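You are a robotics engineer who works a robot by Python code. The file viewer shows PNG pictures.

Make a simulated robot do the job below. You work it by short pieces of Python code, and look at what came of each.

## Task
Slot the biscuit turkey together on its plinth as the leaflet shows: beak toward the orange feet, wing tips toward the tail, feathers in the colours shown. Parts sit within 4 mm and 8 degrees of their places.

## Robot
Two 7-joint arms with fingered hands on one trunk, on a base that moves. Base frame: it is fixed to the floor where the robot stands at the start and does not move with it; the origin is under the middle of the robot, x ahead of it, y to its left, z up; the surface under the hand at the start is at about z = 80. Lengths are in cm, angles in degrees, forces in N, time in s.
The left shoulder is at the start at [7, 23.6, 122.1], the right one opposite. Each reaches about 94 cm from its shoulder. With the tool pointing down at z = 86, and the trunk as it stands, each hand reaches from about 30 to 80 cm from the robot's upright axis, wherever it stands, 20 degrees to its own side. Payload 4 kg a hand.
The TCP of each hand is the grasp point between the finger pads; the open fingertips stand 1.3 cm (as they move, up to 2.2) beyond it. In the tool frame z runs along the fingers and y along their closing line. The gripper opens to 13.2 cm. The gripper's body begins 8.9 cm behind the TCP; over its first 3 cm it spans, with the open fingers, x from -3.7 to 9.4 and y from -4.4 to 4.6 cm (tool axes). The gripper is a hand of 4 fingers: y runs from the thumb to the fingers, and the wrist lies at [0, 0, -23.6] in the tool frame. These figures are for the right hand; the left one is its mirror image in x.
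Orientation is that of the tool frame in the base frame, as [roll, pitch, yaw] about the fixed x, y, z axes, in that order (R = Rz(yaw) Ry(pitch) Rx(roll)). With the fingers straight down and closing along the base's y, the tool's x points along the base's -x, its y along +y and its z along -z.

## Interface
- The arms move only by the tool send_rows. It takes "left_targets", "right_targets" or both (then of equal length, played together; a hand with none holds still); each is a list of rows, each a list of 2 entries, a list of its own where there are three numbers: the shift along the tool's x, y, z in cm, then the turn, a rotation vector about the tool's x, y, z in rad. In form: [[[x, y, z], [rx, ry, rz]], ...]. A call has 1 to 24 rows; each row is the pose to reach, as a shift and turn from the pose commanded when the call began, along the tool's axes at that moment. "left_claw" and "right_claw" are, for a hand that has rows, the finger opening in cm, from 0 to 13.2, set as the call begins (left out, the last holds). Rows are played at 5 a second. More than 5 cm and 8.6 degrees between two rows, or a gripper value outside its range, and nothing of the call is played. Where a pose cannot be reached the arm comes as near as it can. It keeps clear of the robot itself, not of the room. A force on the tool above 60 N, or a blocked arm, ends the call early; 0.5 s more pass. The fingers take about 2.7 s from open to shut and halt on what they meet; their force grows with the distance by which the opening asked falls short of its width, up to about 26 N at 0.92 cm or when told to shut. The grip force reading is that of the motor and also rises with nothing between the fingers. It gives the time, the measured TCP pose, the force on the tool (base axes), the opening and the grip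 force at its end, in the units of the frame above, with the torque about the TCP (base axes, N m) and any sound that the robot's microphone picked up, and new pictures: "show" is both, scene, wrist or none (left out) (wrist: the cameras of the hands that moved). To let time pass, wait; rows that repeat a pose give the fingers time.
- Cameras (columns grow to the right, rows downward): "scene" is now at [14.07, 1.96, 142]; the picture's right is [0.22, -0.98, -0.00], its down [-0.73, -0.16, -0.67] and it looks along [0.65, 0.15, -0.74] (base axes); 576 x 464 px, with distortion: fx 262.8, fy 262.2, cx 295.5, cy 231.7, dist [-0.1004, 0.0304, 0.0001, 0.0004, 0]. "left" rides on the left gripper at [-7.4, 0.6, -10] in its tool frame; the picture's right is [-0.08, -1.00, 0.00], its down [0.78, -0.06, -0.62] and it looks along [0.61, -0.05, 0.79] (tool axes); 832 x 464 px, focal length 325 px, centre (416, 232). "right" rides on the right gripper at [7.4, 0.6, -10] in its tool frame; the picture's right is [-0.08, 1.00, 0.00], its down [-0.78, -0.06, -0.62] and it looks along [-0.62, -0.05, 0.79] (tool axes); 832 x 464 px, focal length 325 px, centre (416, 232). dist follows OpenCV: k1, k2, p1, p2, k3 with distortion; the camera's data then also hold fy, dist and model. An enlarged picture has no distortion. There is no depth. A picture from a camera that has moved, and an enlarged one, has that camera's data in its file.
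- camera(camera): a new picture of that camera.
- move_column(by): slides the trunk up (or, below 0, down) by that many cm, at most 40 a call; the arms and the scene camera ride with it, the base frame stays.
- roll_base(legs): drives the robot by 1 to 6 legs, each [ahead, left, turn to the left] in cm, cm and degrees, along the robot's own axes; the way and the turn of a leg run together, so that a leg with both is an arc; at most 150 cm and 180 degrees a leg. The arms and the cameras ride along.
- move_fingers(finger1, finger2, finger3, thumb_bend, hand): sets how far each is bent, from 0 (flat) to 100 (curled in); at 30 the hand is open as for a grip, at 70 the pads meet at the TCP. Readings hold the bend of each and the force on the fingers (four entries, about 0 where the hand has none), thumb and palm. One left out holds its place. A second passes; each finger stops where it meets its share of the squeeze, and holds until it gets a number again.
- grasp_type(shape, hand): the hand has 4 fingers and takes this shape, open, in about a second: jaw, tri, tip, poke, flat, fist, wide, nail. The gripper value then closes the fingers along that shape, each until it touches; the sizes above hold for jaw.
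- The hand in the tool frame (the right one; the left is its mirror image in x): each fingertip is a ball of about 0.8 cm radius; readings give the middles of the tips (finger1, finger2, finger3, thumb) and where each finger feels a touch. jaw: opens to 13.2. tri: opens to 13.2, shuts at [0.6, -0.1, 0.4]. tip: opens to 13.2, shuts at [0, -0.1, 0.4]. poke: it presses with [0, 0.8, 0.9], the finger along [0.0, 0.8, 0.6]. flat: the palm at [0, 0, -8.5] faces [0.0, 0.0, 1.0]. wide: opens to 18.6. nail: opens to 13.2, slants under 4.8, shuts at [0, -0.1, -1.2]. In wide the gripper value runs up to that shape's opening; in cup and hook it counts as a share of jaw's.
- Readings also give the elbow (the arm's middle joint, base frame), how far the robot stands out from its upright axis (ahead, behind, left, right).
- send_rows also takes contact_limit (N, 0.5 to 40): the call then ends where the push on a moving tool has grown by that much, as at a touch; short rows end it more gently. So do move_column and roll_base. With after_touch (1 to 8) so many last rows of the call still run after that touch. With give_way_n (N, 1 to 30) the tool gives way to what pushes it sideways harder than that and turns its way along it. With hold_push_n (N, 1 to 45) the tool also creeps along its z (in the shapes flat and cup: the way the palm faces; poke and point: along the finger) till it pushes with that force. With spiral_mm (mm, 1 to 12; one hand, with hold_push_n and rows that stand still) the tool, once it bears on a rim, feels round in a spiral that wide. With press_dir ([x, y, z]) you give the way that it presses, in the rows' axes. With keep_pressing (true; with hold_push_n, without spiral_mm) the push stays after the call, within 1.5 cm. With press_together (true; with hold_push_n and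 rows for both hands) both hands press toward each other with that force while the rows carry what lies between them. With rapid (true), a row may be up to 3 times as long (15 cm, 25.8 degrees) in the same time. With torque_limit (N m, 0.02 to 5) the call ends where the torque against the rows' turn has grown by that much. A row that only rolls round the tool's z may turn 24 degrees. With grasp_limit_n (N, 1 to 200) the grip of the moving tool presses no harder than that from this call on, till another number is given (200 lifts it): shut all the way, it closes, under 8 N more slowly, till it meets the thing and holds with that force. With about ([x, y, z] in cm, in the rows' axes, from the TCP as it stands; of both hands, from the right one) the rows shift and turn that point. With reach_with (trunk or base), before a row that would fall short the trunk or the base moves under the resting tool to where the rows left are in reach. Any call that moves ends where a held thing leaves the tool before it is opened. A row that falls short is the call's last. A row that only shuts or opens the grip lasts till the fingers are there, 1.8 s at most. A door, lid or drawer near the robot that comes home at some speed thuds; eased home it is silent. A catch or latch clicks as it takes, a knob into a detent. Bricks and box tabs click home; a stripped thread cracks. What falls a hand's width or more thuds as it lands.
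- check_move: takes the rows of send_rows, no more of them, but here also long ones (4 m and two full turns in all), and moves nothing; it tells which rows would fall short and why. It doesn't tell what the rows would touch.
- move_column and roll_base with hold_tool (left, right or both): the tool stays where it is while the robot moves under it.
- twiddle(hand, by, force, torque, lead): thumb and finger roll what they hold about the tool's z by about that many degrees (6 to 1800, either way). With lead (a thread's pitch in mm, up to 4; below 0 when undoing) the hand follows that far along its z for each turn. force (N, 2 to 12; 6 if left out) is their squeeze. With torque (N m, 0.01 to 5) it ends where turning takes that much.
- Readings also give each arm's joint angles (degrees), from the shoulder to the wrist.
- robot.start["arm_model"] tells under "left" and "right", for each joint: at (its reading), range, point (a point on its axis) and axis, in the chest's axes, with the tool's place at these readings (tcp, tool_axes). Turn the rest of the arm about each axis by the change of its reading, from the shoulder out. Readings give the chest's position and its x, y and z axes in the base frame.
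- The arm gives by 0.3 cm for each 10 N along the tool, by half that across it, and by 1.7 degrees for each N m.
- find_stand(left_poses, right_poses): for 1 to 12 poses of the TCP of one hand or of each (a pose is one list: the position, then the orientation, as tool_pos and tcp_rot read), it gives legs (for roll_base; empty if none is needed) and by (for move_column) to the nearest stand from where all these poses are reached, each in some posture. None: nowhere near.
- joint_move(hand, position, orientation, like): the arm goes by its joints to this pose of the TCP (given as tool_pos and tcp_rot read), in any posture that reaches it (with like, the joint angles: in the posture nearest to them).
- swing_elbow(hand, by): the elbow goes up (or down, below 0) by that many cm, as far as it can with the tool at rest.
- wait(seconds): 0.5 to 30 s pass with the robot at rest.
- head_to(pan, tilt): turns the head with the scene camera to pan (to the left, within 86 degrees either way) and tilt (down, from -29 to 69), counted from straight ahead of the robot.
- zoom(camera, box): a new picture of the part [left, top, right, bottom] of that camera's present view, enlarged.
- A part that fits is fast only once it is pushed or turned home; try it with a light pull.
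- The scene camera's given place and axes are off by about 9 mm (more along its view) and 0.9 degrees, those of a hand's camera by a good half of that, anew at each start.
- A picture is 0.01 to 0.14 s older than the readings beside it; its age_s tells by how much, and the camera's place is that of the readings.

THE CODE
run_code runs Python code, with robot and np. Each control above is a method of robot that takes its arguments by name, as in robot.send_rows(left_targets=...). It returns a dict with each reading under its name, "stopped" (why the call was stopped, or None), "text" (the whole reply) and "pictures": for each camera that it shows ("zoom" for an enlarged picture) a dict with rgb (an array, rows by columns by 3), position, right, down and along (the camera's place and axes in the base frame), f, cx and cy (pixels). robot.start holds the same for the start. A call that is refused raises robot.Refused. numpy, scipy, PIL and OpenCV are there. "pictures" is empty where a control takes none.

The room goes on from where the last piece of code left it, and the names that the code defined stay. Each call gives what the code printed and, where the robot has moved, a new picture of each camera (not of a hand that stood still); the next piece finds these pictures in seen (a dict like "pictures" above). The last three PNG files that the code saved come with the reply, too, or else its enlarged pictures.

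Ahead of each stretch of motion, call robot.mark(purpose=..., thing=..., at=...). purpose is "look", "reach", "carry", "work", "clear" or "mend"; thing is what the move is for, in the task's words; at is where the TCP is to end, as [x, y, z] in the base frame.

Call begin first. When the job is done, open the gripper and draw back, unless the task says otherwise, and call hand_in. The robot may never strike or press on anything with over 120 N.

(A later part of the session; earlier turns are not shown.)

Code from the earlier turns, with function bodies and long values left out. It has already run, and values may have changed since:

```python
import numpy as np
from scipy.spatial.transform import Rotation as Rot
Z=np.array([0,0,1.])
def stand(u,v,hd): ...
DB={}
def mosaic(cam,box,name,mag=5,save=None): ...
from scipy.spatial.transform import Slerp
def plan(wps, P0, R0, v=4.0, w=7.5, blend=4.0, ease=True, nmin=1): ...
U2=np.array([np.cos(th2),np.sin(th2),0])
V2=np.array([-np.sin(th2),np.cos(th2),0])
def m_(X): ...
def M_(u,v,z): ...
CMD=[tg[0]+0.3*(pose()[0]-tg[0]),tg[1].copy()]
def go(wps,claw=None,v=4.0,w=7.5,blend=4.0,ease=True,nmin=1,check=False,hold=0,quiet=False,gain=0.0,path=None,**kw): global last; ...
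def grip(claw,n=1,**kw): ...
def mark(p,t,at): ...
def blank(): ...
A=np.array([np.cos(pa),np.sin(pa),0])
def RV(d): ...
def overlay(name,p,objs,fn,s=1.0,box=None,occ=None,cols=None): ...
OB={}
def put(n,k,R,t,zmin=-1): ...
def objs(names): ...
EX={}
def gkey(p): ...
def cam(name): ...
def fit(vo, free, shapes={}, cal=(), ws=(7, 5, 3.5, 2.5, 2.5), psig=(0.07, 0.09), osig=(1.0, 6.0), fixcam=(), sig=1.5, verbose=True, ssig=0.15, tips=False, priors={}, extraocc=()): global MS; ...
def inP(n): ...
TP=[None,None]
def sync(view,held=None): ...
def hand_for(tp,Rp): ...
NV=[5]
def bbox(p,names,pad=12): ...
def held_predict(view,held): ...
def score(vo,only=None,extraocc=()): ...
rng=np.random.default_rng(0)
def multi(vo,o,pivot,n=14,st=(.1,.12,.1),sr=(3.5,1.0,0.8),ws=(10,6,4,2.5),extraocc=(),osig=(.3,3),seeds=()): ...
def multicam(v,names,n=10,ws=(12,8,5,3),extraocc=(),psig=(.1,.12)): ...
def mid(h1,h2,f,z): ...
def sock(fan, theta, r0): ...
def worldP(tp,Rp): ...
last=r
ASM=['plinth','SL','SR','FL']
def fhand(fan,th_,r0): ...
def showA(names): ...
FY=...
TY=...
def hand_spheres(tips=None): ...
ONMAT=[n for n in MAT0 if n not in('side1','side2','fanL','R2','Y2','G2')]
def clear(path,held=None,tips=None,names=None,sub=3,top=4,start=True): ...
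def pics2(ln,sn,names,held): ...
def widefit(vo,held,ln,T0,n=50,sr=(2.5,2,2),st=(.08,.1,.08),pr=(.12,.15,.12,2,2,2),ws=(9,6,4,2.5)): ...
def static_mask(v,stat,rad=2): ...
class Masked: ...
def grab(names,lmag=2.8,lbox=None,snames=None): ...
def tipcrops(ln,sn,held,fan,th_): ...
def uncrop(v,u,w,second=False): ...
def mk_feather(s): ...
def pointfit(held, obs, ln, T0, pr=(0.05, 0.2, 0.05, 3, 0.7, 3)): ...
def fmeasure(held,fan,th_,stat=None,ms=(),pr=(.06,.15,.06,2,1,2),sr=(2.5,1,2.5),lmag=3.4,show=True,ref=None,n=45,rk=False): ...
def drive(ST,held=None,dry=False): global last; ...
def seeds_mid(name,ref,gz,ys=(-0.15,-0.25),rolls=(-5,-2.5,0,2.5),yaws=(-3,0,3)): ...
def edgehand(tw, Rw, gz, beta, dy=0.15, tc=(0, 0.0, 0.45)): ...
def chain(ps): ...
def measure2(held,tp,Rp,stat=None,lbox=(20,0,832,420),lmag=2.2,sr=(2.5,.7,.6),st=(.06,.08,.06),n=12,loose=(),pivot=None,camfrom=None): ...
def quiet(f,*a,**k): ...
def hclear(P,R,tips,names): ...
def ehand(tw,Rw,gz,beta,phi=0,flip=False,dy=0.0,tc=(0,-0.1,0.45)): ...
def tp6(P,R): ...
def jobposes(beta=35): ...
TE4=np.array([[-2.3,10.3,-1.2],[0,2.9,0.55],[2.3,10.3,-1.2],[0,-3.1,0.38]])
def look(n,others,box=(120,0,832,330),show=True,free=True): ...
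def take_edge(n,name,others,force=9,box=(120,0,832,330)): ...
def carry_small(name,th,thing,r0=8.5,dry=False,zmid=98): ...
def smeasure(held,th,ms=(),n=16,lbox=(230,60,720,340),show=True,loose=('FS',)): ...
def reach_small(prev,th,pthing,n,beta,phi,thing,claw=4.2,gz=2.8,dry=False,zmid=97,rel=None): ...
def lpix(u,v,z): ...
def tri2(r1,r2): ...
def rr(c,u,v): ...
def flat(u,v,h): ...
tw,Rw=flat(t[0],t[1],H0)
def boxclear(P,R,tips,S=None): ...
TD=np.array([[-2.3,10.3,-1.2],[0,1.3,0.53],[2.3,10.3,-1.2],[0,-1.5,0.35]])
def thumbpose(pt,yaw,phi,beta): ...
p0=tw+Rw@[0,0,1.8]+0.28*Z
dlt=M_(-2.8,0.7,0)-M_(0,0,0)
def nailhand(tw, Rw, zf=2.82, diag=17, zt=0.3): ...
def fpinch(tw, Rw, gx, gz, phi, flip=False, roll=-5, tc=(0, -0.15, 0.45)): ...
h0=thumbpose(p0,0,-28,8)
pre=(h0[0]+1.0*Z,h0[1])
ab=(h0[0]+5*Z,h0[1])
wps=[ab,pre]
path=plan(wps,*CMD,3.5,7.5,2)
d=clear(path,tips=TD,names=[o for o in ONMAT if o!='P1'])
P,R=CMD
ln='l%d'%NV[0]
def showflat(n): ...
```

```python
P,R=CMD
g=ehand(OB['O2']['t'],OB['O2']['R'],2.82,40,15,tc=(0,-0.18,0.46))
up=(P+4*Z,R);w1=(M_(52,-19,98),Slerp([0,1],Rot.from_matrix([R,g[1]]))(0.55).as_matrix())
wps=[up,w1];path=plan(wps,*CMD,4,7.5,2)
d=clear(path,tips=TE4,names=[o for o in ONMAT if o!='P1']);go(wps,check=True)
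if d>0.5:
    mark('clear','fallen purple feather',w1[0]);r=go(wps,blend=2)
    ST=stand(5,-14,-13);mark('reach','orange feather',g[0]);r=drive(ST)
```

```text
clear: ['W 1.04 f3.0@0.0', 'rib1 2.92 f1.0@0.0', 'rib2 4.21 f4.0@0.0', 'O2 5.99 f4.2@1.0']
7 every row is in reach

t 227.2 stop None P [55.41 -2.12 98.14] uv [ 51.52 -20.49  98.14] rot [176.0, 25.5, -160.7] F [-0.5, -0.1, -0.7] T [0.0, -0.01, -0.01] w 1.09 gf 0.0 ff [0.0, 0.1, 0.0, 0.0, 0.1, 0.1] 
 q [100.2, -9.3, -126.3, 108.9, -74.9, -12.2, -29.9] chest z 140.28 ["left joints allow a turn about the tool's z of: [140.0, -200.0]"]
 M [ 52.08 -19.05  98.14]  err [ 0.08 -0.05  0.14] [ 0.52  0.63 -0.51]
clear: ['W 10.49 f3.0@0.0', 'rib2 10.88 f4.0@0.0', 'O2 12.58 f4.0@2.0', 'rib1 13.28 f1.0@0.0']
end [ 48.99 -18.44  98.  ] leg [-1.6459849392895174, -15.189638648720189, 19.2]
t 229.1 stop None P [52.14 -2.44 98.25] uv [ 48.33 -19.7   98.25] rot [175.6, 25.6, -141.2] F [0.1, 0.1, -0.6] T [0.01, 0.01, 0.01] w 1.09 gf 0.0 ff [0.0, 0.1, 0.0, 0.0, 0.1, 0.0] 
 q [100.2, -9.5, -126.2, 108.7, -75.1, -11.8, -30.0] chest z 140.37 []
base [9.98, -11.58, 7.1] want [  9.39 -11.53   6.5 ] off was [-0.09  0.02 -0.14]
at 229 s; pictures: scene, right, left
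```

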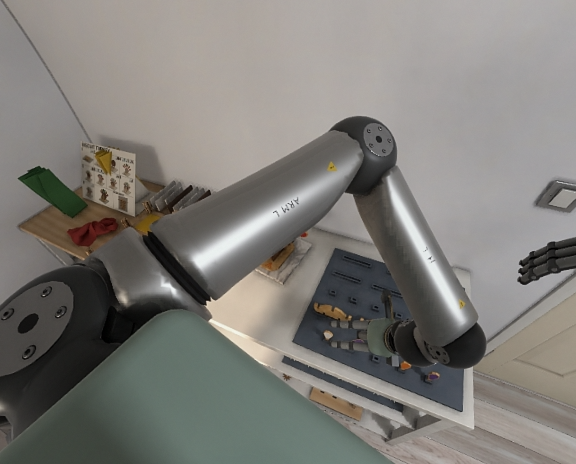

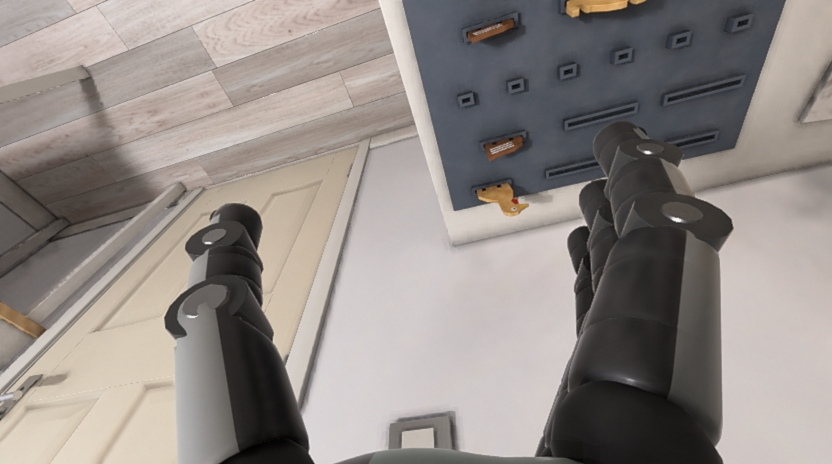

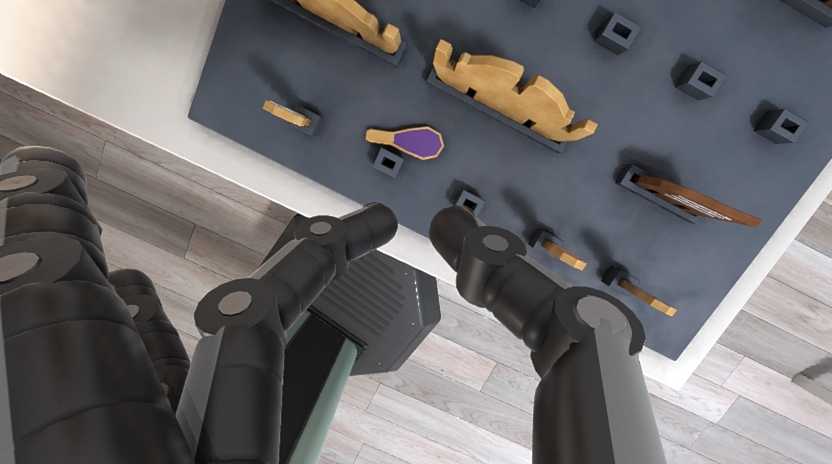

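```python
ln=look('O2',['W','P2','rib1','rib2','wing2','P1'],box=(200,0,832,350),free=False,show=False)
BE,PH=40,15
g=ehand(OB['O2']['t'],OB['O2']['R'],2.82,BE,PH,tc=(0,-0.18,0.42))
TSQ=np.array([[-2.3,8.9,-0.15],[0,1.75,0.53],[2.3,8.9,-0.15],[0,-2.1,0.28]])
def lowz(P,R,tips): S=hand_spheres(tips)[0];return round(float(((S[:,:3]@R.T+P)[:,2]-S[:,3]).min()),2)
for T_ in (TE4,TSQ): print(hclear(*g,T_,['W','P2','rib1','rib2','wing2','P1']),boxclear(*g,T_),lowz(*g,T_))
hs=[ehand(*worldP(*sock('FS',-48,r0)),2.82,BE,PH) for r0 in (10.5,8.8,7,5.8)]
print([hclear(*h,TSQ,ASM) for h in hs],[hclear(*h,TE4,ASM) for h in hs[-1:]])
pre=(g[0]+2.6*Z,g[1]);ab=(g[0]+6*Z,g[1])
print(chain([ab,pre,g,ab,mid(ab,hs[0],.5,98)]+hs))
wps=[ab,pre];d=clear(plan(wps,*CMD,4,7.5,2.5),tips=TE4)
if d>0.6:
    r=go(wps,claw=4.2,blend=2.5)
    ln=look('O2',['P2','P1','rib2','wing2'],box=(120,0,832,330))
```

```text
cam l73 [ 0.06  0.03 -0.19  0.2  -0.05  0.1 ] [458, 458, 458, 458, 457]
vision tool - CMD [ 0.16  0.11 -0.24] [ 0.14 -0.    0.07]  - reading [ 0.16  0.11 -0.24] [ 0.14 -0.    0.07]
tips in part [[-13.03, -1.46, 14.34], [-10.37, -0.35, 14.3]]
O2 [ 50.16 -29.92  83.3 ] [ 0.13 -0.04 -0.23]
(2.57, 'P2', 'f4.0') (1.62, 'f3.0', -23) 82.32
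(3.35, 'P2', 'f4.1') (0.41, 'f3.0', -23) 81.91
[(0.86, 'F_G2', 'f1.0'), (0.25, 'F_G2', 'f1.0'), (0.34, 'F_G2', 'f1.0'), (0.51, 'F_G1', 'f1.0')] [(1.1, 'F_G1', 'f1.0')]
every row is in reach
clear: ['O2 1.24 f2.0@7.0', 'P2 3.52 f4.0@7.0', 'P1 5.75 f3.0@7.0', 'rib2 7.04 f1.0@7.0']
t 231.1 stop None P [ 56.55 -12.88  89.11] uv [ 49.01 -31.02  89.11] rot [-160.6, 38.1, -149.9] F [-0.5, 0.4, 0.1] T [0.02, 0.01, -0.04] w 4.13 gf 0.1 ff [0.0, 0.1, 0.0, 0.1, 0.0, 0.0] 
 q [76.6, -10.3, -128.6, 95.3, -65.5, -57.9, -51.9] chest z 140.23 ["left joints allow a turn about the tool's z of: [130.0, -360.0]"]
 M [ 49.85 -29.64  89.11]  err [-0.03  0.02  0.12] [-0.04  0.34 -0.23]
cam l74 [ 0.12  0.09 -0.08  0.12 -0.01  0.06] [382, 381, 381, 378, 378]
vision tool - CMD [0.14 0.08 0.08] [-0.06  0.33  0.19]  - reading [ 0.17  0.07 -0.05] [0.17 0.   0.09]
tips in part [[-2.97, 0.13, 4.71], [2.75, 0.17, 6.26]]
O2 [ 50.15 -29.91  83.3 ] [-0.16  0.03 -0.07]
at 231 s; pictures: scene, left, z.png, a.png
```

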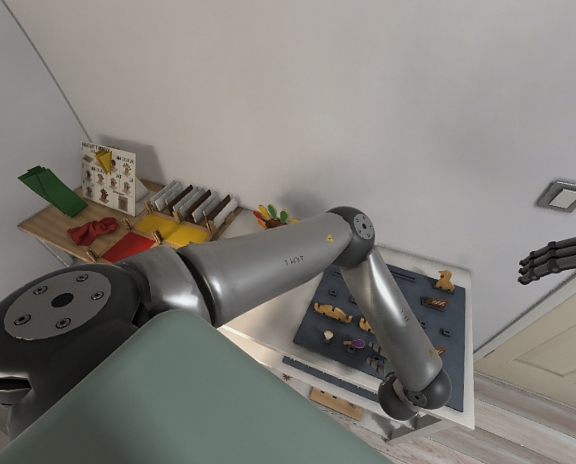

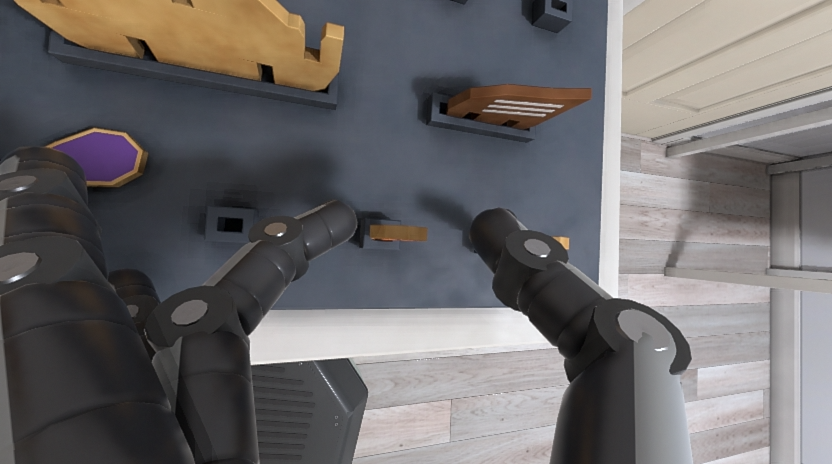

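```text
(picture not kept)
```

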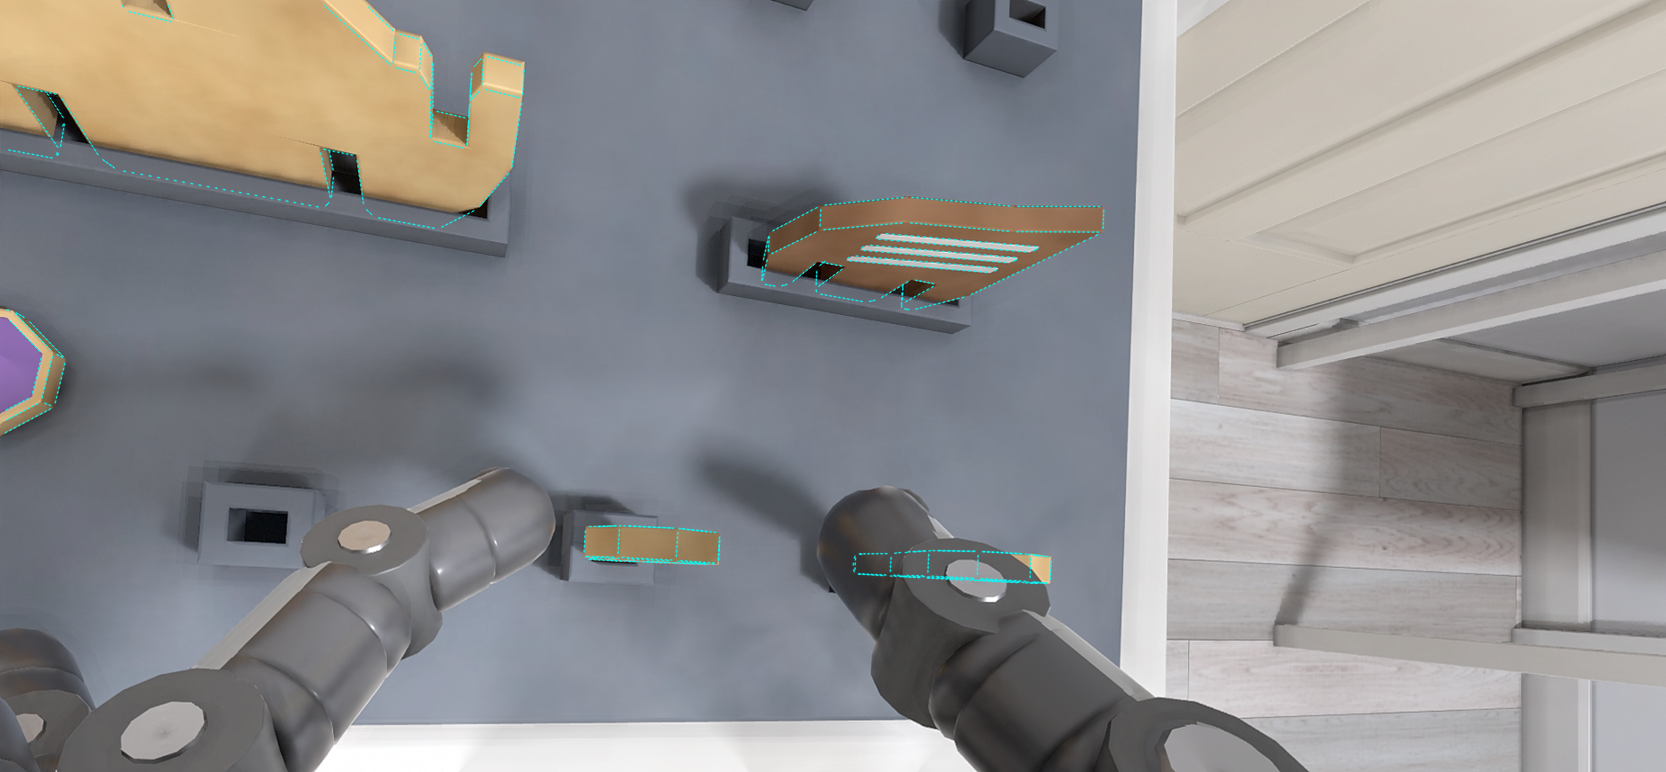

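```python
BE,PH=44,16
g=ehand(OB['O2']['t'],OB['O2']['R'],2.84,BE,PH,tc=(0,-0.18,0.41))
def contacts(n,P=None,R=None,tips=((0,1.75,0.53),(0,-2.1,0.28))):
    P,R=CMD if P is None else (P,R);X=(P+np.array(tips)@R.T-OB[n]['t'])@OB[n]['R']
    up=X[:,2].argmax();z=X[:,2].copy();z[up]-=0.7*np.sin(np.radians(20.3));z[1-up]+=0.7*np.sin(np.radians(13.9))
    print('closed tips',np.round(X,2).tolist(),'contact heights (corner at 2.82)',np.round(z,2),'slant',round(np.degrees(np.arctan2(X[up,2]-X[1-up,2],abs(X[0,0]-X[1,0]))),1))
contacts('O2',*g)
for T_ in (TE4,TSQ): print(boxclear(*g,T_),lowz(*g,T_))
hs=[ehand(*worldP(*sock('FS',-48,r0)),2.84,BE,PH) for r0 in (10.5,8.8,7,5.8)]
print([hclear(*h,TSQ,ASM) for h in hs]);ok=chain([g,ab,mid(ab,hs[0],.5,98)]+hs);print(ok)
if ok.startswith('every'):
    r=go([g],claw=3.5,v=1.2)
    ln=look('O2',['P2','P1','rib2','wing2'],free=False,show=False);contacts('O2')
```

```text
closed tips [[-1.83, 0.08, 2.23], [1.82, -0.09, 3.46]] contact heights (corner at 2.82) [2.39 3.22] slant 18.7
(1.5, 'f3.0', -23) 81.99
(0.34, 'f3.0', -23) 81.65
[(0.92, 'F_G2', 'f1.0'), (0.36, 'F_G2', 'f1.0'), (0.47, 'F_G2', 'f1.0'), (0.58, 'F_G1', 'f1.0')]
every row is in reach
t 232.4 stop None P [ 56.45 -12.84  86.45] uv [ 48.93 -30.95  86.45] rot [-157.9, 41.8, -147.3] F [0.3, -1.0, 0.5] T [-0.02, 0.0, -0.04] w 3.53 gf 0.0 ff [0.1, 0.1, 0.1, 0.1, 0.0, 0.0] 
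 q [68.8, -8.7, -128.5, 90.1, -61.6, -67.4, -58.4] chest z 140.34 ["left joints allow a turn about the tool's z of: [130.0, -360.0]"]
 M [ 49.77 -29.57  86.45]  err [-0.1   0.09  0.07] [ 0.44 -0.06 -0.  ]
cam l75 [ 0.06  0.1  -0.08  0.07  0.03  0.15] [399, 399, 398, 398, 398]
vision tool - CMD [-0.01  0.12 -0.04] [-0.25 -0.23 -0.24]  - reading [ 0.11  0.07 -0.12] [0.01 0.   0.04]
tips in part [[-2.7, 0.09, 2.04], [2.25, -0.08, 3.58]]
O2 [ 50.15 -29.91  83.3 ] [-0.16  0.03 -0.07]
closed tips [[-1.94, 0.12, 2.18], [1.7, -0.07, 3.43]] contact heights (corner at 2.82) [2.34 3.19] slant 19.0
at 232 s; pictures: scene, left, z.png
```

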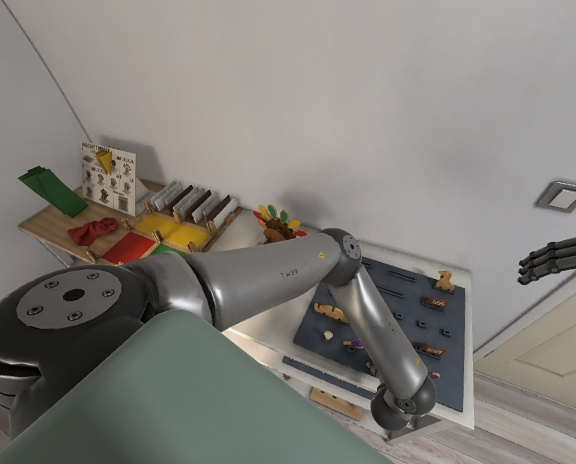

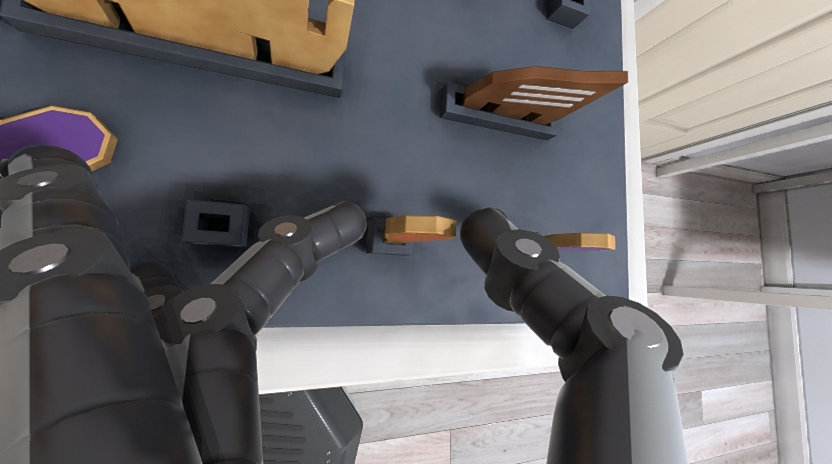

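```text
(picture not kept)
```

```python
def take_edge(n,name,others,force=9,box=(120,0,832,330),claw=1.3):
    r=grip(claw,grasp_limit_n=force,quiet=True);print(r['left_gripper_width'],r['left_finger forces'],r['left_fingertips'],r['left_touch'],r['left_contact_force'],r['left_bend'])
    NV[0]+=1;ln='l%d'%NV[0];put(name,OB[n]['k'],OB[n]['R'],OB[n]['t']);mosaic('left',list(box),ln,2.6);EX[gkey(DB[ln])]=np.zeros(6)
    multicam(ln,list(others),n=6,extraocc=[name]);sync(ln,name)
    multi({ln:[name]},name,TP[1].T@(np.array([0,-.1,.45])-TP[0]),n=20,sr=(2.5,2.5,2.5),st=(.08,.05,.05),osig=(.15,4));sync(ln,name)
    print(m_(OB[name]['t']),np.degrees(Rot.from_matrix(OB[n]['R'].T@OB[name]['R']).as_rotvec()))
    if OB[n]['k']=='fS': contacts(name,tips=np.array(r['left_fingertips'])[[1,3]])
    b=bbox(cam(ln),[name],90);overlay(ln,cam(ln),objs([name]),'a.png',2,b)
    if n in ONMAT: ONMAT.remove(n)
take_edge('O2','S_O2',['P2','P1','rib2','wing2'])
r=carry_small('S_O2',-48,'orange feather',r0=8.8,dry=True)
```

```text
2.51 [0.0, 6.6, 0.1, 0.1, 6.7, 0.0] [[-2.37, 9.22, -0.36], [-0.02, 1.86, 0.41], [2.28, 9.29, -0.43], [0.04, -2.11, 0.26]] [None, [0.0, 1.2, 0.37], None, [0.07, -1.37, 0.33]] [0.3, -0.4, 1.1] [11.0, 64.0, 11.0, 62.0]
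cam l76 [ 0.09  0.05 -0.17  0.08 -0.05  0.15] [340, 339, 339, 339, 339]
vision tool - CMD [ 0.07  0.01 -0.01] [-0.08 -0.04  0.  ]  - reading [ 0.14  0.14 -0.08] [0.06 0.17 0.24]
in tool [1.95 0.51 2.28] up [-0.67 -0.28 -0.69] x [ 0.19 -0.96  0.21]
multi S_O2 [(85, np.float64(0.0)), (83, np.float64(0.03)), (83, np.float64(0.01)), (82, np.float64(0.25)), (61, np.float64(0.11)), (57, np.float64(0.18))]
vision tool - CMD [0. 0. 0.] [0. 0. 0.]  - reading [ 0.14  0.14 -0.08] [0.06 0.17 0.24]
in tool [1.86 0.59 2.12] up [-0.66 -0.24 -0.71] x [ 0.17 -0.97  0.18]
[ 50.1  -29.78  83.45] [ 1.14 -2.37  0.03]
closed tips [[-1.85, 0.21, 2.15], [1.98, 0.06, 3.18]] contact heights (corner at 2.82) [2.32 2.94] slant 15.0
clear: ['F_G2 0.45 f1.0@17.0', 'FS 1.03 held@17.0', 'F_R2 1.30 f4.0@17.0', 'F_Y2 1.36 f2.0@17.0', 'FL 1.70 held@17.0']
17 every row is in reach

NOT MOVED
at 234 s; pictures: scene, left, a.png
```

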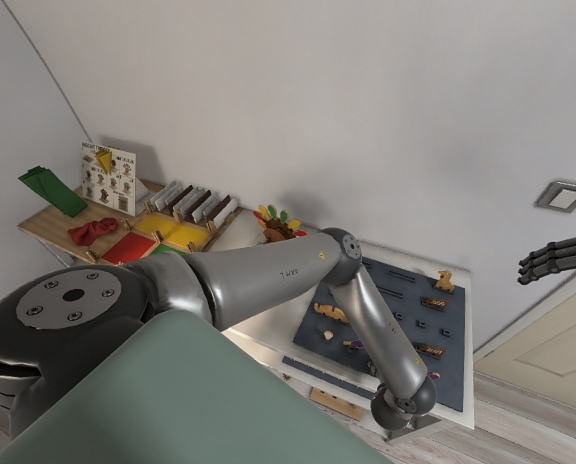

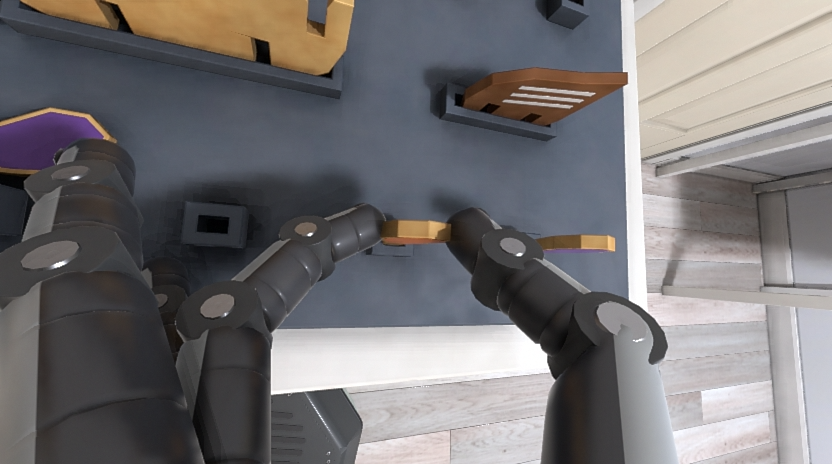

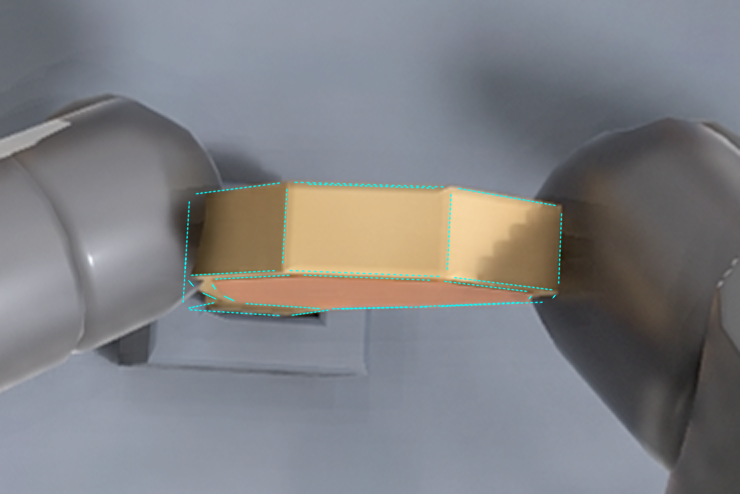

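```python
P,R=CMD;mark('carry','orange feather',fhand('FS',-48,8.8)[0])
r=go([(P+2.6*Z,R)],v=1.5)
print(r['left_gripper_width'],r['left_finger forces'],r['left_fingertips'],r['left_touch'])
def recheck(name,others,box=(120,0,832,330)):
    NV[0]+=1;ln='l%d'%NV[0];mosaic('left',list(box),ln,2.6);EX[gkey(DB[ln])]=np.zeros(6);held_predict(ln,name)
    multicam(ln,list(others),n=6,extraocc=[name]);held_predict(ln,name)
    multi({ln:[name]},name,TP[1].T@(np.array([0,-.1,.45])-TP[0]),n=20,sr=(2.5,2.5,2.5),st=(.08,.05,.05),osig=(.15,4));sync(ln,name)
    if OB[name]['k']=='fS': contacts(name,tips=np.array(last['left_fingertips'])[[1,3]])
    b=bbox(cam(ln),[name],90);overlay(ln,cam(ln),objs([name]),'a.png',2,b)
recheck('S_O2',['P2','P1','rib2','wing2'])
```

```text
t 234.7 stop None P [ 56.45 -12.94  89.19] uv [ 48.89 -31.04  89.19] rot [-157.8, 41.8, -147.2] F [-0.1, -0.2, 0.1] T [0.0, 0.0, 0.01] w 2.51 gf 9.1 ff [0.0, 6.7, 0.0, 0.1, 6.7, 0.1] 
 q [66.7, -4.1, -119.5, 94.0, -69.2, -71.5, -60.3] chest z 140.11 ["left joints allow a turn about the tool's z of: [140.0, -360.0]"]
 M [ 49.74 -29.66  89.19]  err [-0.23 -0.11  0.27] [-0.   -0.    0.01]
2.51 [0.0, 6.7, 0.0, 0.1, 6.7, 0.1] [[-2.3, 7.79, 0.31], [-0.02, 1.86, 0.41], [2.34, 7.79, 0.25], [0.04, -2.11, 0.26]] [None, [0.03, 1.26, 0.41], None, [0.09, -1.39, 0.33]]
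cam l77 [-0.02  0.05 -0.09 -0.08 -0.12  0.18] [322, 321, 321, 321, 320]
multi S_O2 [(86, np.float64(0.0)), (85, np.float64(0.01)), (85, np.float64(0.08)), (85, np.float64(0.02)), (85, np.float64(0.02)), (85, np.float64(0.02))]
vision tool - CMD [-0.02 -0.08 -0.02] [-0.13 -0.11  0.  ]  - reading [ 0.16  0.1  -0.29] [-0.13 -0.11  0.01]
in tool [1.86 0.57 2.12] up [-0.66 -0.24 -0.71] x [ 0.16 -0.97  0.17]
closed tips [[-1.86, 0.21, 2.16], [1.98, 0.06, 3.17]] contact heights (corner at 2.82) [2.32 2.92] slant 14.7
at 235 s; pictures: scene, left, a.png
```

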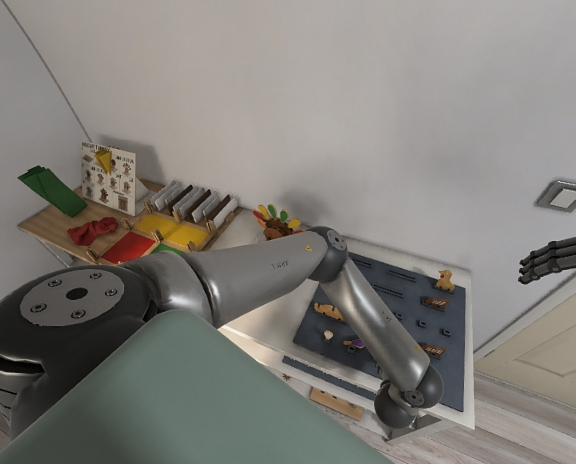

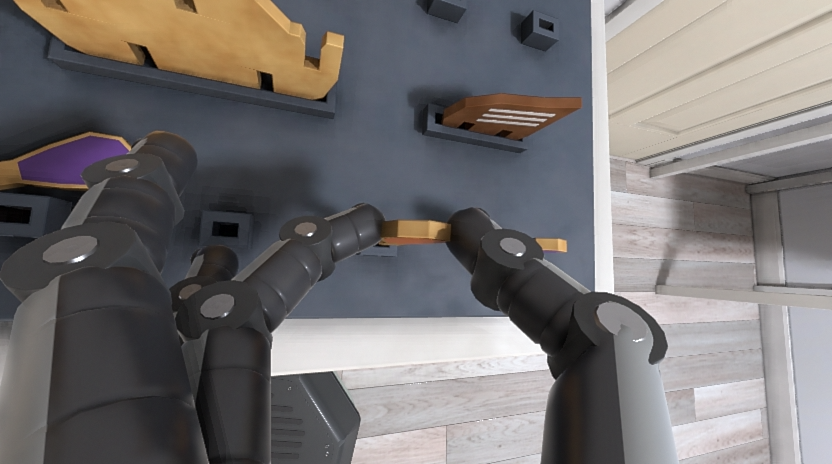

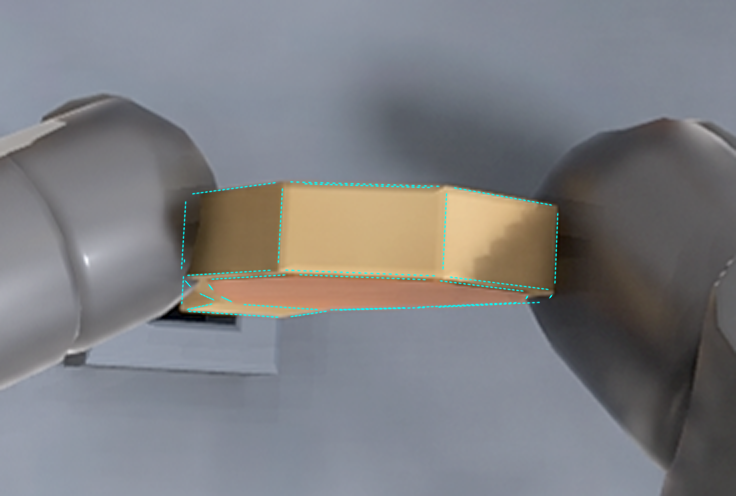

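```python
_hs0=hand_spheres
def hand_spheres(tips=None):
    S,L=_hs0(tips);tips=np.array(last['left_fingertips'] if tips is None else tips);ex=[];L=list(L)
    for i,t in enumerate(tips):
        Tb=FY if i<3 else TY;j=[np.interp(t[1],Tb[:,0],Tb[:,k]) for k in range(6)]
        d=np.array([0,t[1]-j[2],t[2]-j[3]]);d/=np.linalg.norm(d);n_=np.array([0,d[2],-d[1]])*(1 if i<3 else -1)
        for sx in (-.4,.4): ex.append(np.r_[t+0.72*d+0.45*n_+[sx,0,0],0.25]);L.append('nail%d'%(i+1))
    return np.vstack([S,ex]),L
def fhand2(th,r0,yaw=0,pitch=0):
    tp,Rp=sock('FS',th,r0);R2=Rp@RV([pitch,0,yaw]);return hand_for(tp+Rp@[0,0,-1.5]+R2@[0,0,1.5],R2)
for yaw,pitch in ((0,0),(3,0),(-3,0),(3,1.5),(5,1.5),(7,2)):
    print(yaw,pitch,[hclear(*fhand2(-48,r0,yaw,pitch),None,ASM) for r0 in (8.8,7.8,7,6.4,5.8)])
```

```text
0 0 [(-0.38, 'F_G2', 'f1.0'), (-0.36, 'F_G2', 'f1.0'), (-0.35, 'F_G2', 'f1.0'), (-0.34, 'F_G2', 'f1.0'), (-0.22, 'F_G2', 'f1.0')]
3 0 [(-0.01, 'F_G2', 'nail1'), (0.04, 'F_G2', 'nail1'), (0.08, 'F_G2', 'f1.0'), (0.09, 'F_G2', 'f1.0'), (0.18, 'F_G2', 'f1.0')]
-3 0 [(-0.8, 'F_G2', 'f1.0'), (-0.78, 'F_G2', 'f1.0'), (-0.76, 'F_G2', 'f1.0'), (-0.75, 'F_G2', 'f1.0'), (-0.56, 'F_G2', 'f1.0')]
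3 1.5 [(0.09, 'F_G2', 'nail1'), (0.12, 'F_G2', 'nail1'), (0.18, 'F_G2', 'f1.0'), (0.19, 'F_G2', 'f1.0'), (0.26, 'F_G2', 'f1.0')]
5 1.5 [(0.4, 'F_G2', 'nail1'), (0.43, 'F_G2', 'nail1'), (0.46, 'F_G2', 'f1.0'), (0.47, 'F_G2', 'f1.0'), (0.54, 'F_G2', 'f1.0')]
7 2 [(0.74, 'F_G2', 'nail1'), (0.76, 'F_G2', 'f1.0'), (0.78, 'F_G2', 'f1.0'), (0.79, 'F_G2', 'f1.0'), (0.85, 'F_G2', 'f1.0')]
at 235 s; pictures: none, as the robot has not moved
```

```python
P,R=CMD;up=(P+3.5*Z,R);hv=fhand2(-48,8.8,9,2);ab=fhand2(-48,10.3,9,2);ab=(ab[0]-3*A,ab[1])
wps=[up,mid(up,ab,0.5,97),ab,hv];path=plan(wps,*CMD,3.6,7.5,2.5)
d=clear(path,'S_O2',top=5);ok=chain(path[1::2]+[fhand2(-48,r0,4,1.5) for r0 in (8.2,7,5.7)]);print(ok)
if d>0.6 and ok.startswith('every'):
    r=go(wps,v=3.6,blend=2.5)
    if not r['stopped']: ln,sn=smeasure('S_O2',-48,ms=['S_O1'])
```

```text
clear: ['F_R2 0.96 nail4@18.0', 'FS 1.03 held@18.0', 'F_G2 1.03 f1.0@18.0', 'F_Y2 1.48 nail2@18.0', 'FL 1.61 held@18.0']
every row is in reach
t 239.6 stop None P [67.43 37.5  95.8 ] uv [76.08 12.84 95.8 ] rot [131.9, 41.6, 164.7] F [0.5, 0.0, -0.4] T [-0.02, -0.02, 0.0] w 2.5 gf 9.3 ff [0.0, 6.4, 0.0, 0.1, 6.5, 0.0] 
 q [88.8, 37.6, -139.6, 94.2, -43.8, -64.4, -125.3] chest z 140.3 ["left joints allow a turn about the tool's z of: [50.0, -360.0]"]
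 M [75.69 14.96 95.8 ]  err [-0.42 -0.37  0.43] [-0.15 -0.14  0.05]
cam l78 [-0.02 -0.05  0.02  0.24  0.03 -0.09] [837, 836, 836, 835, 833]
multi S_O1 [(89, np.float64(0.0)), (88, np.float64(0.05)), (88, np.float64(0.07)), (88, np.float64(0.07)), (87, np.float64(0.06)), (86, np.float64(0.19))]
FS [1.49 0.   5.17] [0.14 0.19 0.18]
S_O1 in socket [-0.17 -0.04  5.83] [ 0.43 -4.22  0.17]
multi S_O2 [(110, np.float64(0.0)), (107, np.float64(0.2)), (107, np.float64(0.02)), (106, np.float64(0.16)), (99, np.float64(0.11)), (96, np.float64(0.28))]
vision tool - CMD [-0.31 -0.33  0.46] [ 0.44 -0.03  0.01]  - reading [-0.03  0.16  0.03] [0.26 0.08 0.01]
in tool [1.74 0.54 1.95] up [-0.66 -0.24 -0.71] x [ 0.17 -0.97  0.17]
stem tip [-0.22 -0.35  7.31] origin [-0.19 -0.44  9.51] rot [2.3 0.4 9. ]
at 240 s; pictures: scene, left, a.png
```

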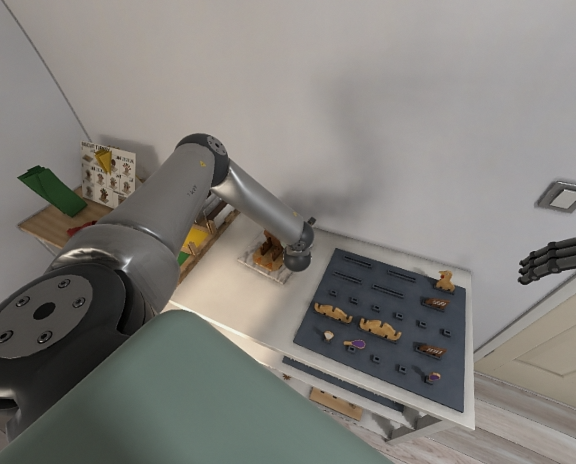

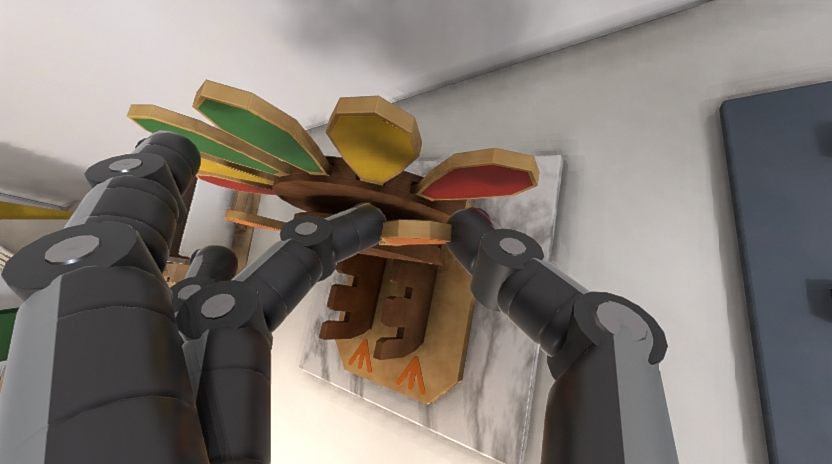

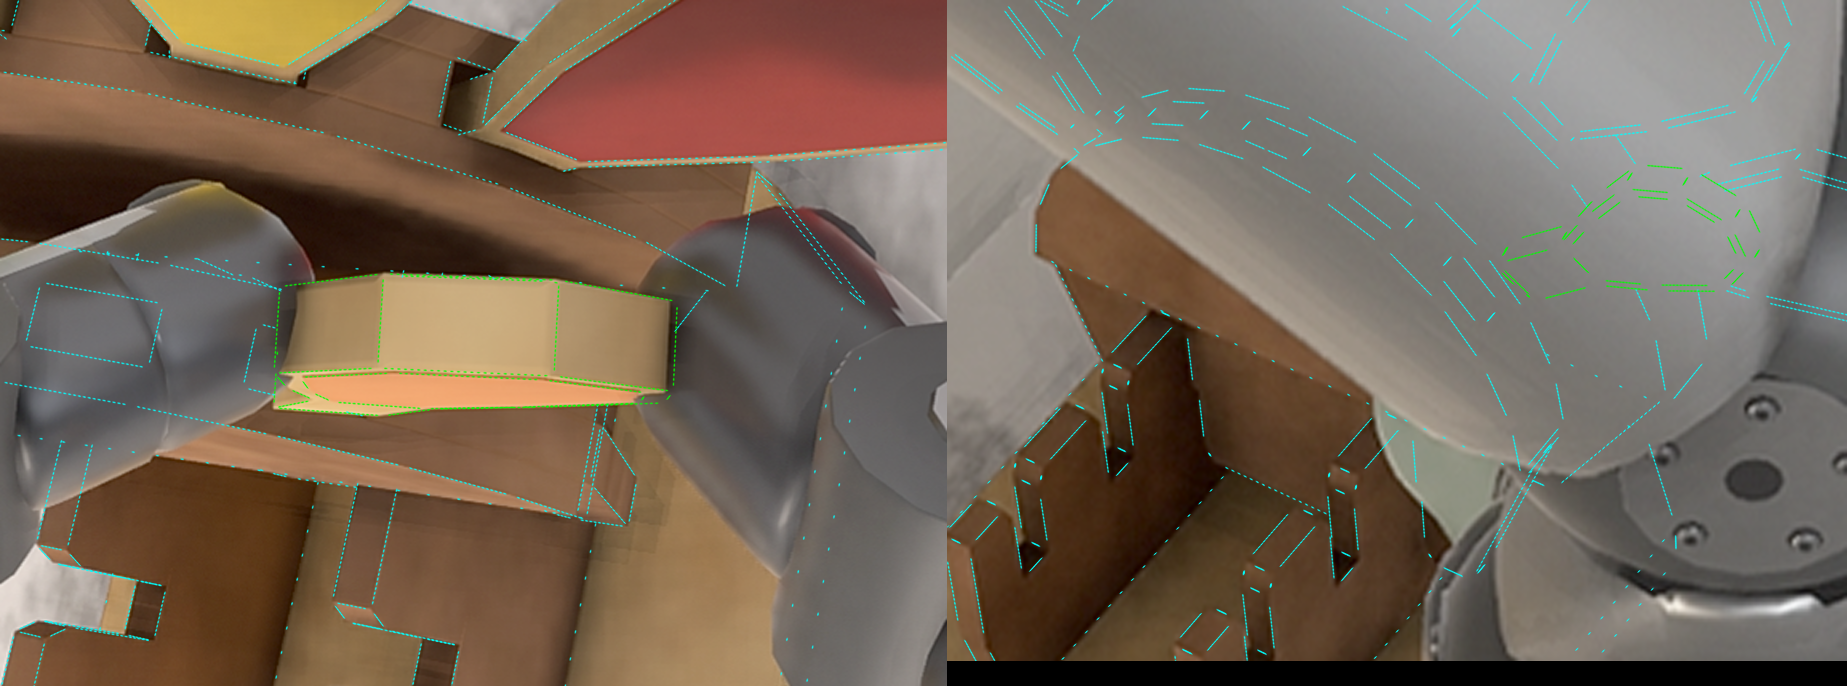

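```python
def lmeasure(held,th,T0,n=16,lbox=(150,40,720,400),show=True,loose=('FS',),pr=(.08,.06,.02,2.5,2.5,2.5),ms=()):
    # hand camera only; the depth of the held part along its own axis is kept from T0
    stat=list(ASM);NV[0]+=1;ln='l%d'%NV[0];mosaic('left',list(lbox),ln,3.0);EX[gkey(DB[ln])]=np.zeros(6)
    TP[:]=[T0[0].copy(),T0[1].copy()];held_predict(ln,held)
    multicam(ln,[o for o in stat if o not in ms],n=8,extraocc=[held]+list(ms));held_predict(ln,held)
    for o in ms: multi({ln:stat+[held]},o,[0,0,-1.5],n=10,st=(.06,.03,.02),sr=(1.5,2,1),osig=(.08,2))
    if loose: fit({ln:stat},list(loose),ws=(4,3,2.5),psig=(.1,.12),priors={o:[.06,.04,.02,1,.4,.4] for o in loose},verbose=False,extraocc=[held]);showA(loose)
    held_predict(ln,held);R0,t0=OB[held]['R'].copy(),OB[held]['t'].copy();res=[];pv=t0+R0@[0,0,2.8]
    for i in range(n):
        dR=R0@RV((i>0)*rng.normal(size=3)*[2,2,1.5])@R0.T;OB[held]['R']=dR@R0;OB[held]['t']=pv+dR@(t0-pv)+R0@((i>0)*rng.normal(size=3)*[.05,.04,0])
        fit({ln:[held]},[held],ws=(7,5,3.5,2.5),fixcam=[ln],priors={held:list(pr)},verbose=False,extraocc=stat)
        OB[held]['t']=OB[held]['t'];res.append((score({ln:[held]},[held],stat),OB[held]['R'].copy(),OB[held]['t'].copy()))
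    res.sort(key=lambda a:-a[0]);OB[held]['R'],OB[held]['t']=res[0][1:];print([(round(s),np.round(R0.T@(t-t0),2).tolist()) for s,R,t in res[:4]])
    sync(ln,held);tp,Rp=sock('FS',th,0);t,R=inP(held)
    print('stem tip',np.round(Rp.T@(t+R@[0,0,-2.2]-tp),2),'origin',np.round(Rp.T@(t-tp),2),'rot',np.round(np.degrees(Rot.from_matrix(Rp.T@R).as_rotvec()),1))
    if show:
        names=stat+[held];cols=[1 if o==held else 0 for o in names];b=bbox(cam(ln),[held],260);overlay(ln,cam(ln),objs(names),'a.png',min(1.8,900/(b[3]-b[1])),b,cols=cols)
    else: blank()
    return ln
print(TP[0],TP[1][:,2])
T0=(TP[0]+0.3*np.array([0.62,0.05,0.78]),TP[1].copy())
ln=lmeasure('S_O2',-48,T0,show=False)
T0=(TP[0].copy(),TP[1].copy())
def fpush2(th,rs,yaw=0,pitch=0,limit=2.0,**kw):
    path=[fhand2(th,r_,yaw,pitch) for r_ in rs];return go([path[-1]],path=path,contact_limit=limit,**kw)
mark('work','orange feather',fhand2(-48,5.8,4,1.5)[0])
r=fpush2(-48,(8.8,8.4,8.15),4,1.2)
ln=lmeasure('S_O2',-48,T0)
```

```text
[1.74 0.54 1.95] [-0.66 -0.24 -0.71]
cam l79 [ 0.   -0.02  0.    0.18  0.08 -0.05] [1098, 1097, 1096, 1096, 1095]
FS [ 1.49 -0.01  5.17] [0.17 0.22 0.21]
[(94, [-0.01, -0.01, 0.02]), (94, [-0.01, -0.01, 0.02]), (93, [-0.0, -0.01, 0.02]), (93, [-0.01, -0.01, 0.02])]
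vision tool - CMD [ 0.01  0.02 -0.02] [-0.06  0.03  0.02]  - reading [-0.02  0.17  0.01] [0.2  0.11 0.03]
in tool [1.92 0.55 2.17] up [-0.66 -0.24 -0.71] x [ 0.17 -0.97  0.17]
stem tip [-0.18 -0.33  7.  ] origin [-0.15 -0.4   9.2 ] rot [2.  0.6 8.7]
t 240.7 stop None P [67.81 38.34 94.95] uv [76.72 13.51 94.95] rot [135.1, 38.2, 164.1] F [0.0, -0.9, -0.4] T [0.0, -0.04, -0.01] w 2.5 gf 8.9 ff [0.0, 6.4, 0.1, 0.1, 6.4, 0.1] 
 q [90.5, 40.8, -140.7, 94.1, -34.7, -59.1, -137.7] chest z 140.15 ["left joints allow a turn about the tool's z of: [40.0, -360.0]"]
 M [76.31 15.64 94.95]  err [ 0.09 -0.14 -0.08] [ 0.32  0.   -0.17]
cam l80 [-0.05  0.03 -0.06  0.15  0.06 -0.14] [1080, 1067, 1066, 1065, 1063]
FS [ 1.49 -0.01  5.17] [-0.01  0.12  0.21]
[(100, [-0.01, -0.0, 0.01]), (100, [-0.01, -0.0, 0.01]), (99, [0.02, -0.0, 0.01]), (99, [0.02, -0.0, 0.01])]
vision tool - CMD [0.21 0.07 0.01] [-0.19 -0.01 -0.19]  - reading [0.09 0.17 0.09] [ 0.16  0.02 -0.1 ]
in tool [1.92 0.56 2.16] up [-0.66 -0.24 -0.71] x [ 0.17 -0.97  0.17]
stem tip [0.   0.25 5.95] origin [0.01 0.21 8.15] rot [1.3 0.  3.8]
at 241 s; pictures: scene, left, z.png, a.png
```

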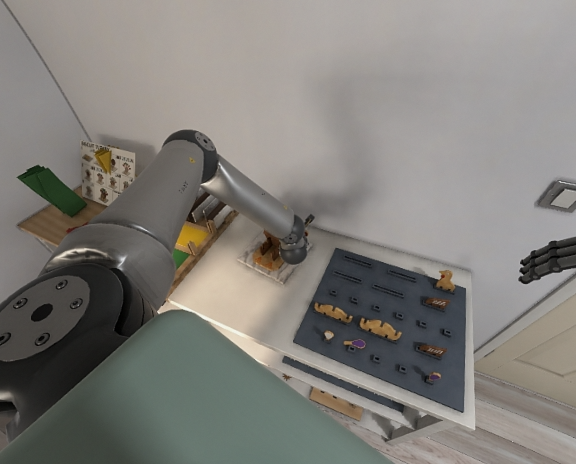

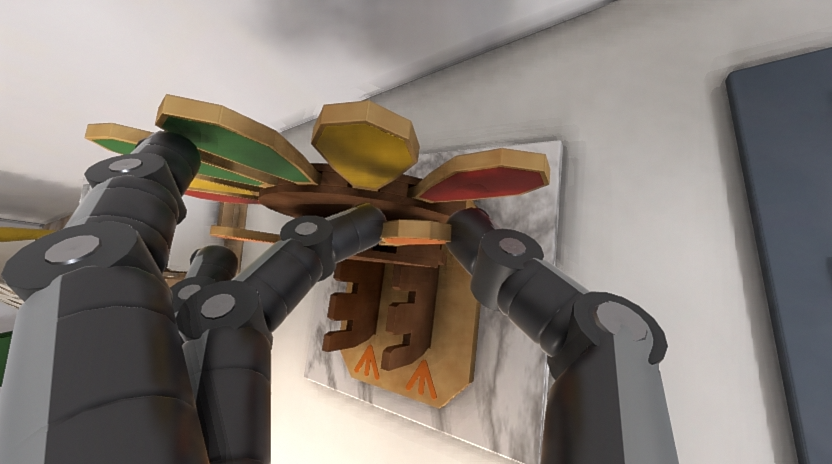

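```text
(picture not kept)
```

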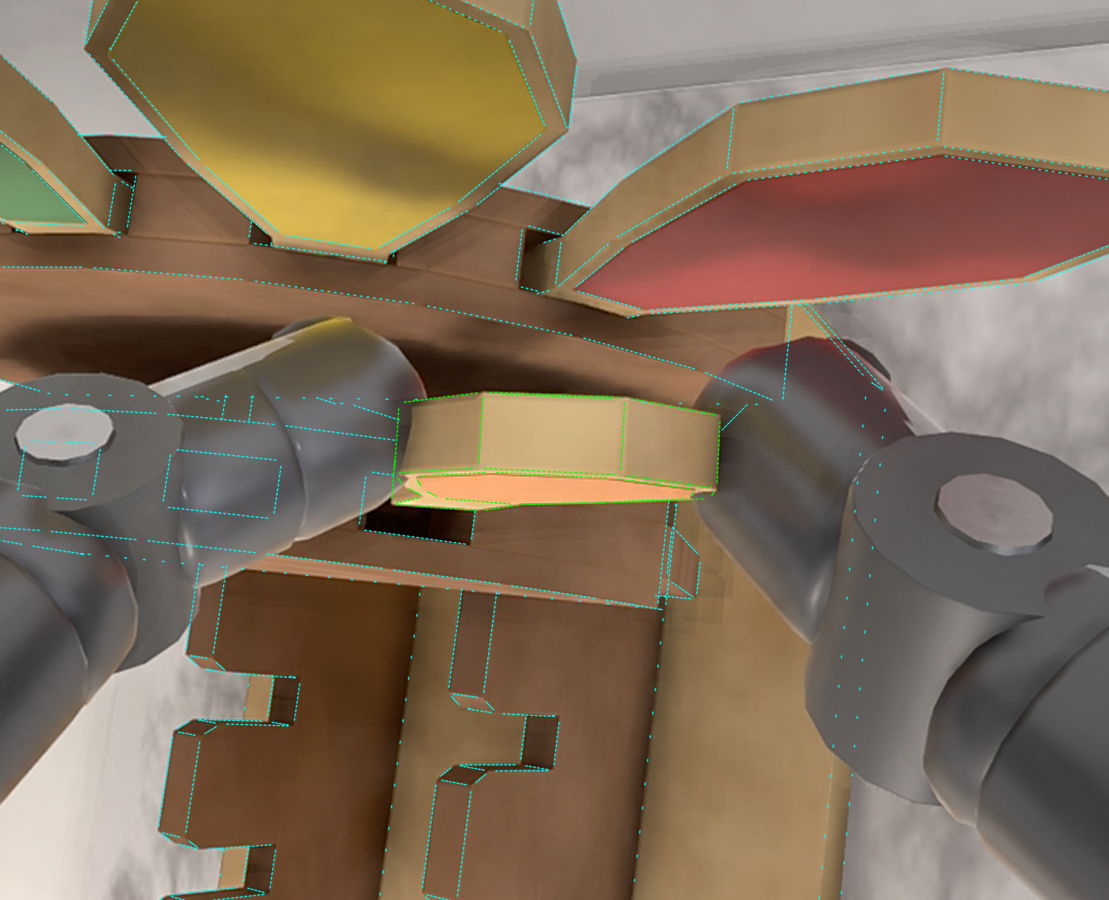

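```python
r=fpush2(-48,(8.0,7.8),4,1.2,limit=1.8)
ln=lmeasure('S_O2',-48,T0,n=8)
```

```text
t 241.6 stop None P [67.49 38.52 94.72] uv [76.48 13.78 94.72] rot [135.0, 38.2, 164.2] F [-0.9, 0.3, -0.4] T [0.02, 0.0, -0.01] w 2.5 gf 8.9 ff [0.1, 6.4, 0.0, 0.1, 6.4, 0.0] 
 q [88.6, 43.6, -137.6, 94.7, -32.6, -60.6, -142.6] chest z 140.01 ["left joints allow a turn about the tool's z of: [40.0, -360.0]"]
 M [76.06 15.91 94.72]  err [-0.19 -0.16 -0.09] [ 0.03  0.09 -0.08]
cam l81 [ 0.02  0.04  0.02  0.12  0.11 -0.04] [1090, 1085, 1082, 1082, 1081]
FS [ 1.49 -0.    5.17] [0.05 0.19 0.2 ]
[(98, [0.02, 0.0, 0.01]), (89, [0.05, 0.01, 0.01]), (88, [0.09, 0.0, 0.0]), (84, [0.02, -0.0, -0.0])]
vision tool - CMD [-0.16  0.04 -0.04] [ 0.04  0.11 -0.11]  - reading [-0.03  0.25  0.05] [ 0.13  0.08 -0.19]
in tool [1.92 0.54 2.16] up [-0.66 -0.24 -0.71] x [ 0.17 -0.97  0.17]
stem tip [ 0.01 -0.13  5.52] origin [-0.01 -0.18  7.72] rot [ 1.3 -0.3  3.9]
at 242 s; pictures: scene, left, a.png
```

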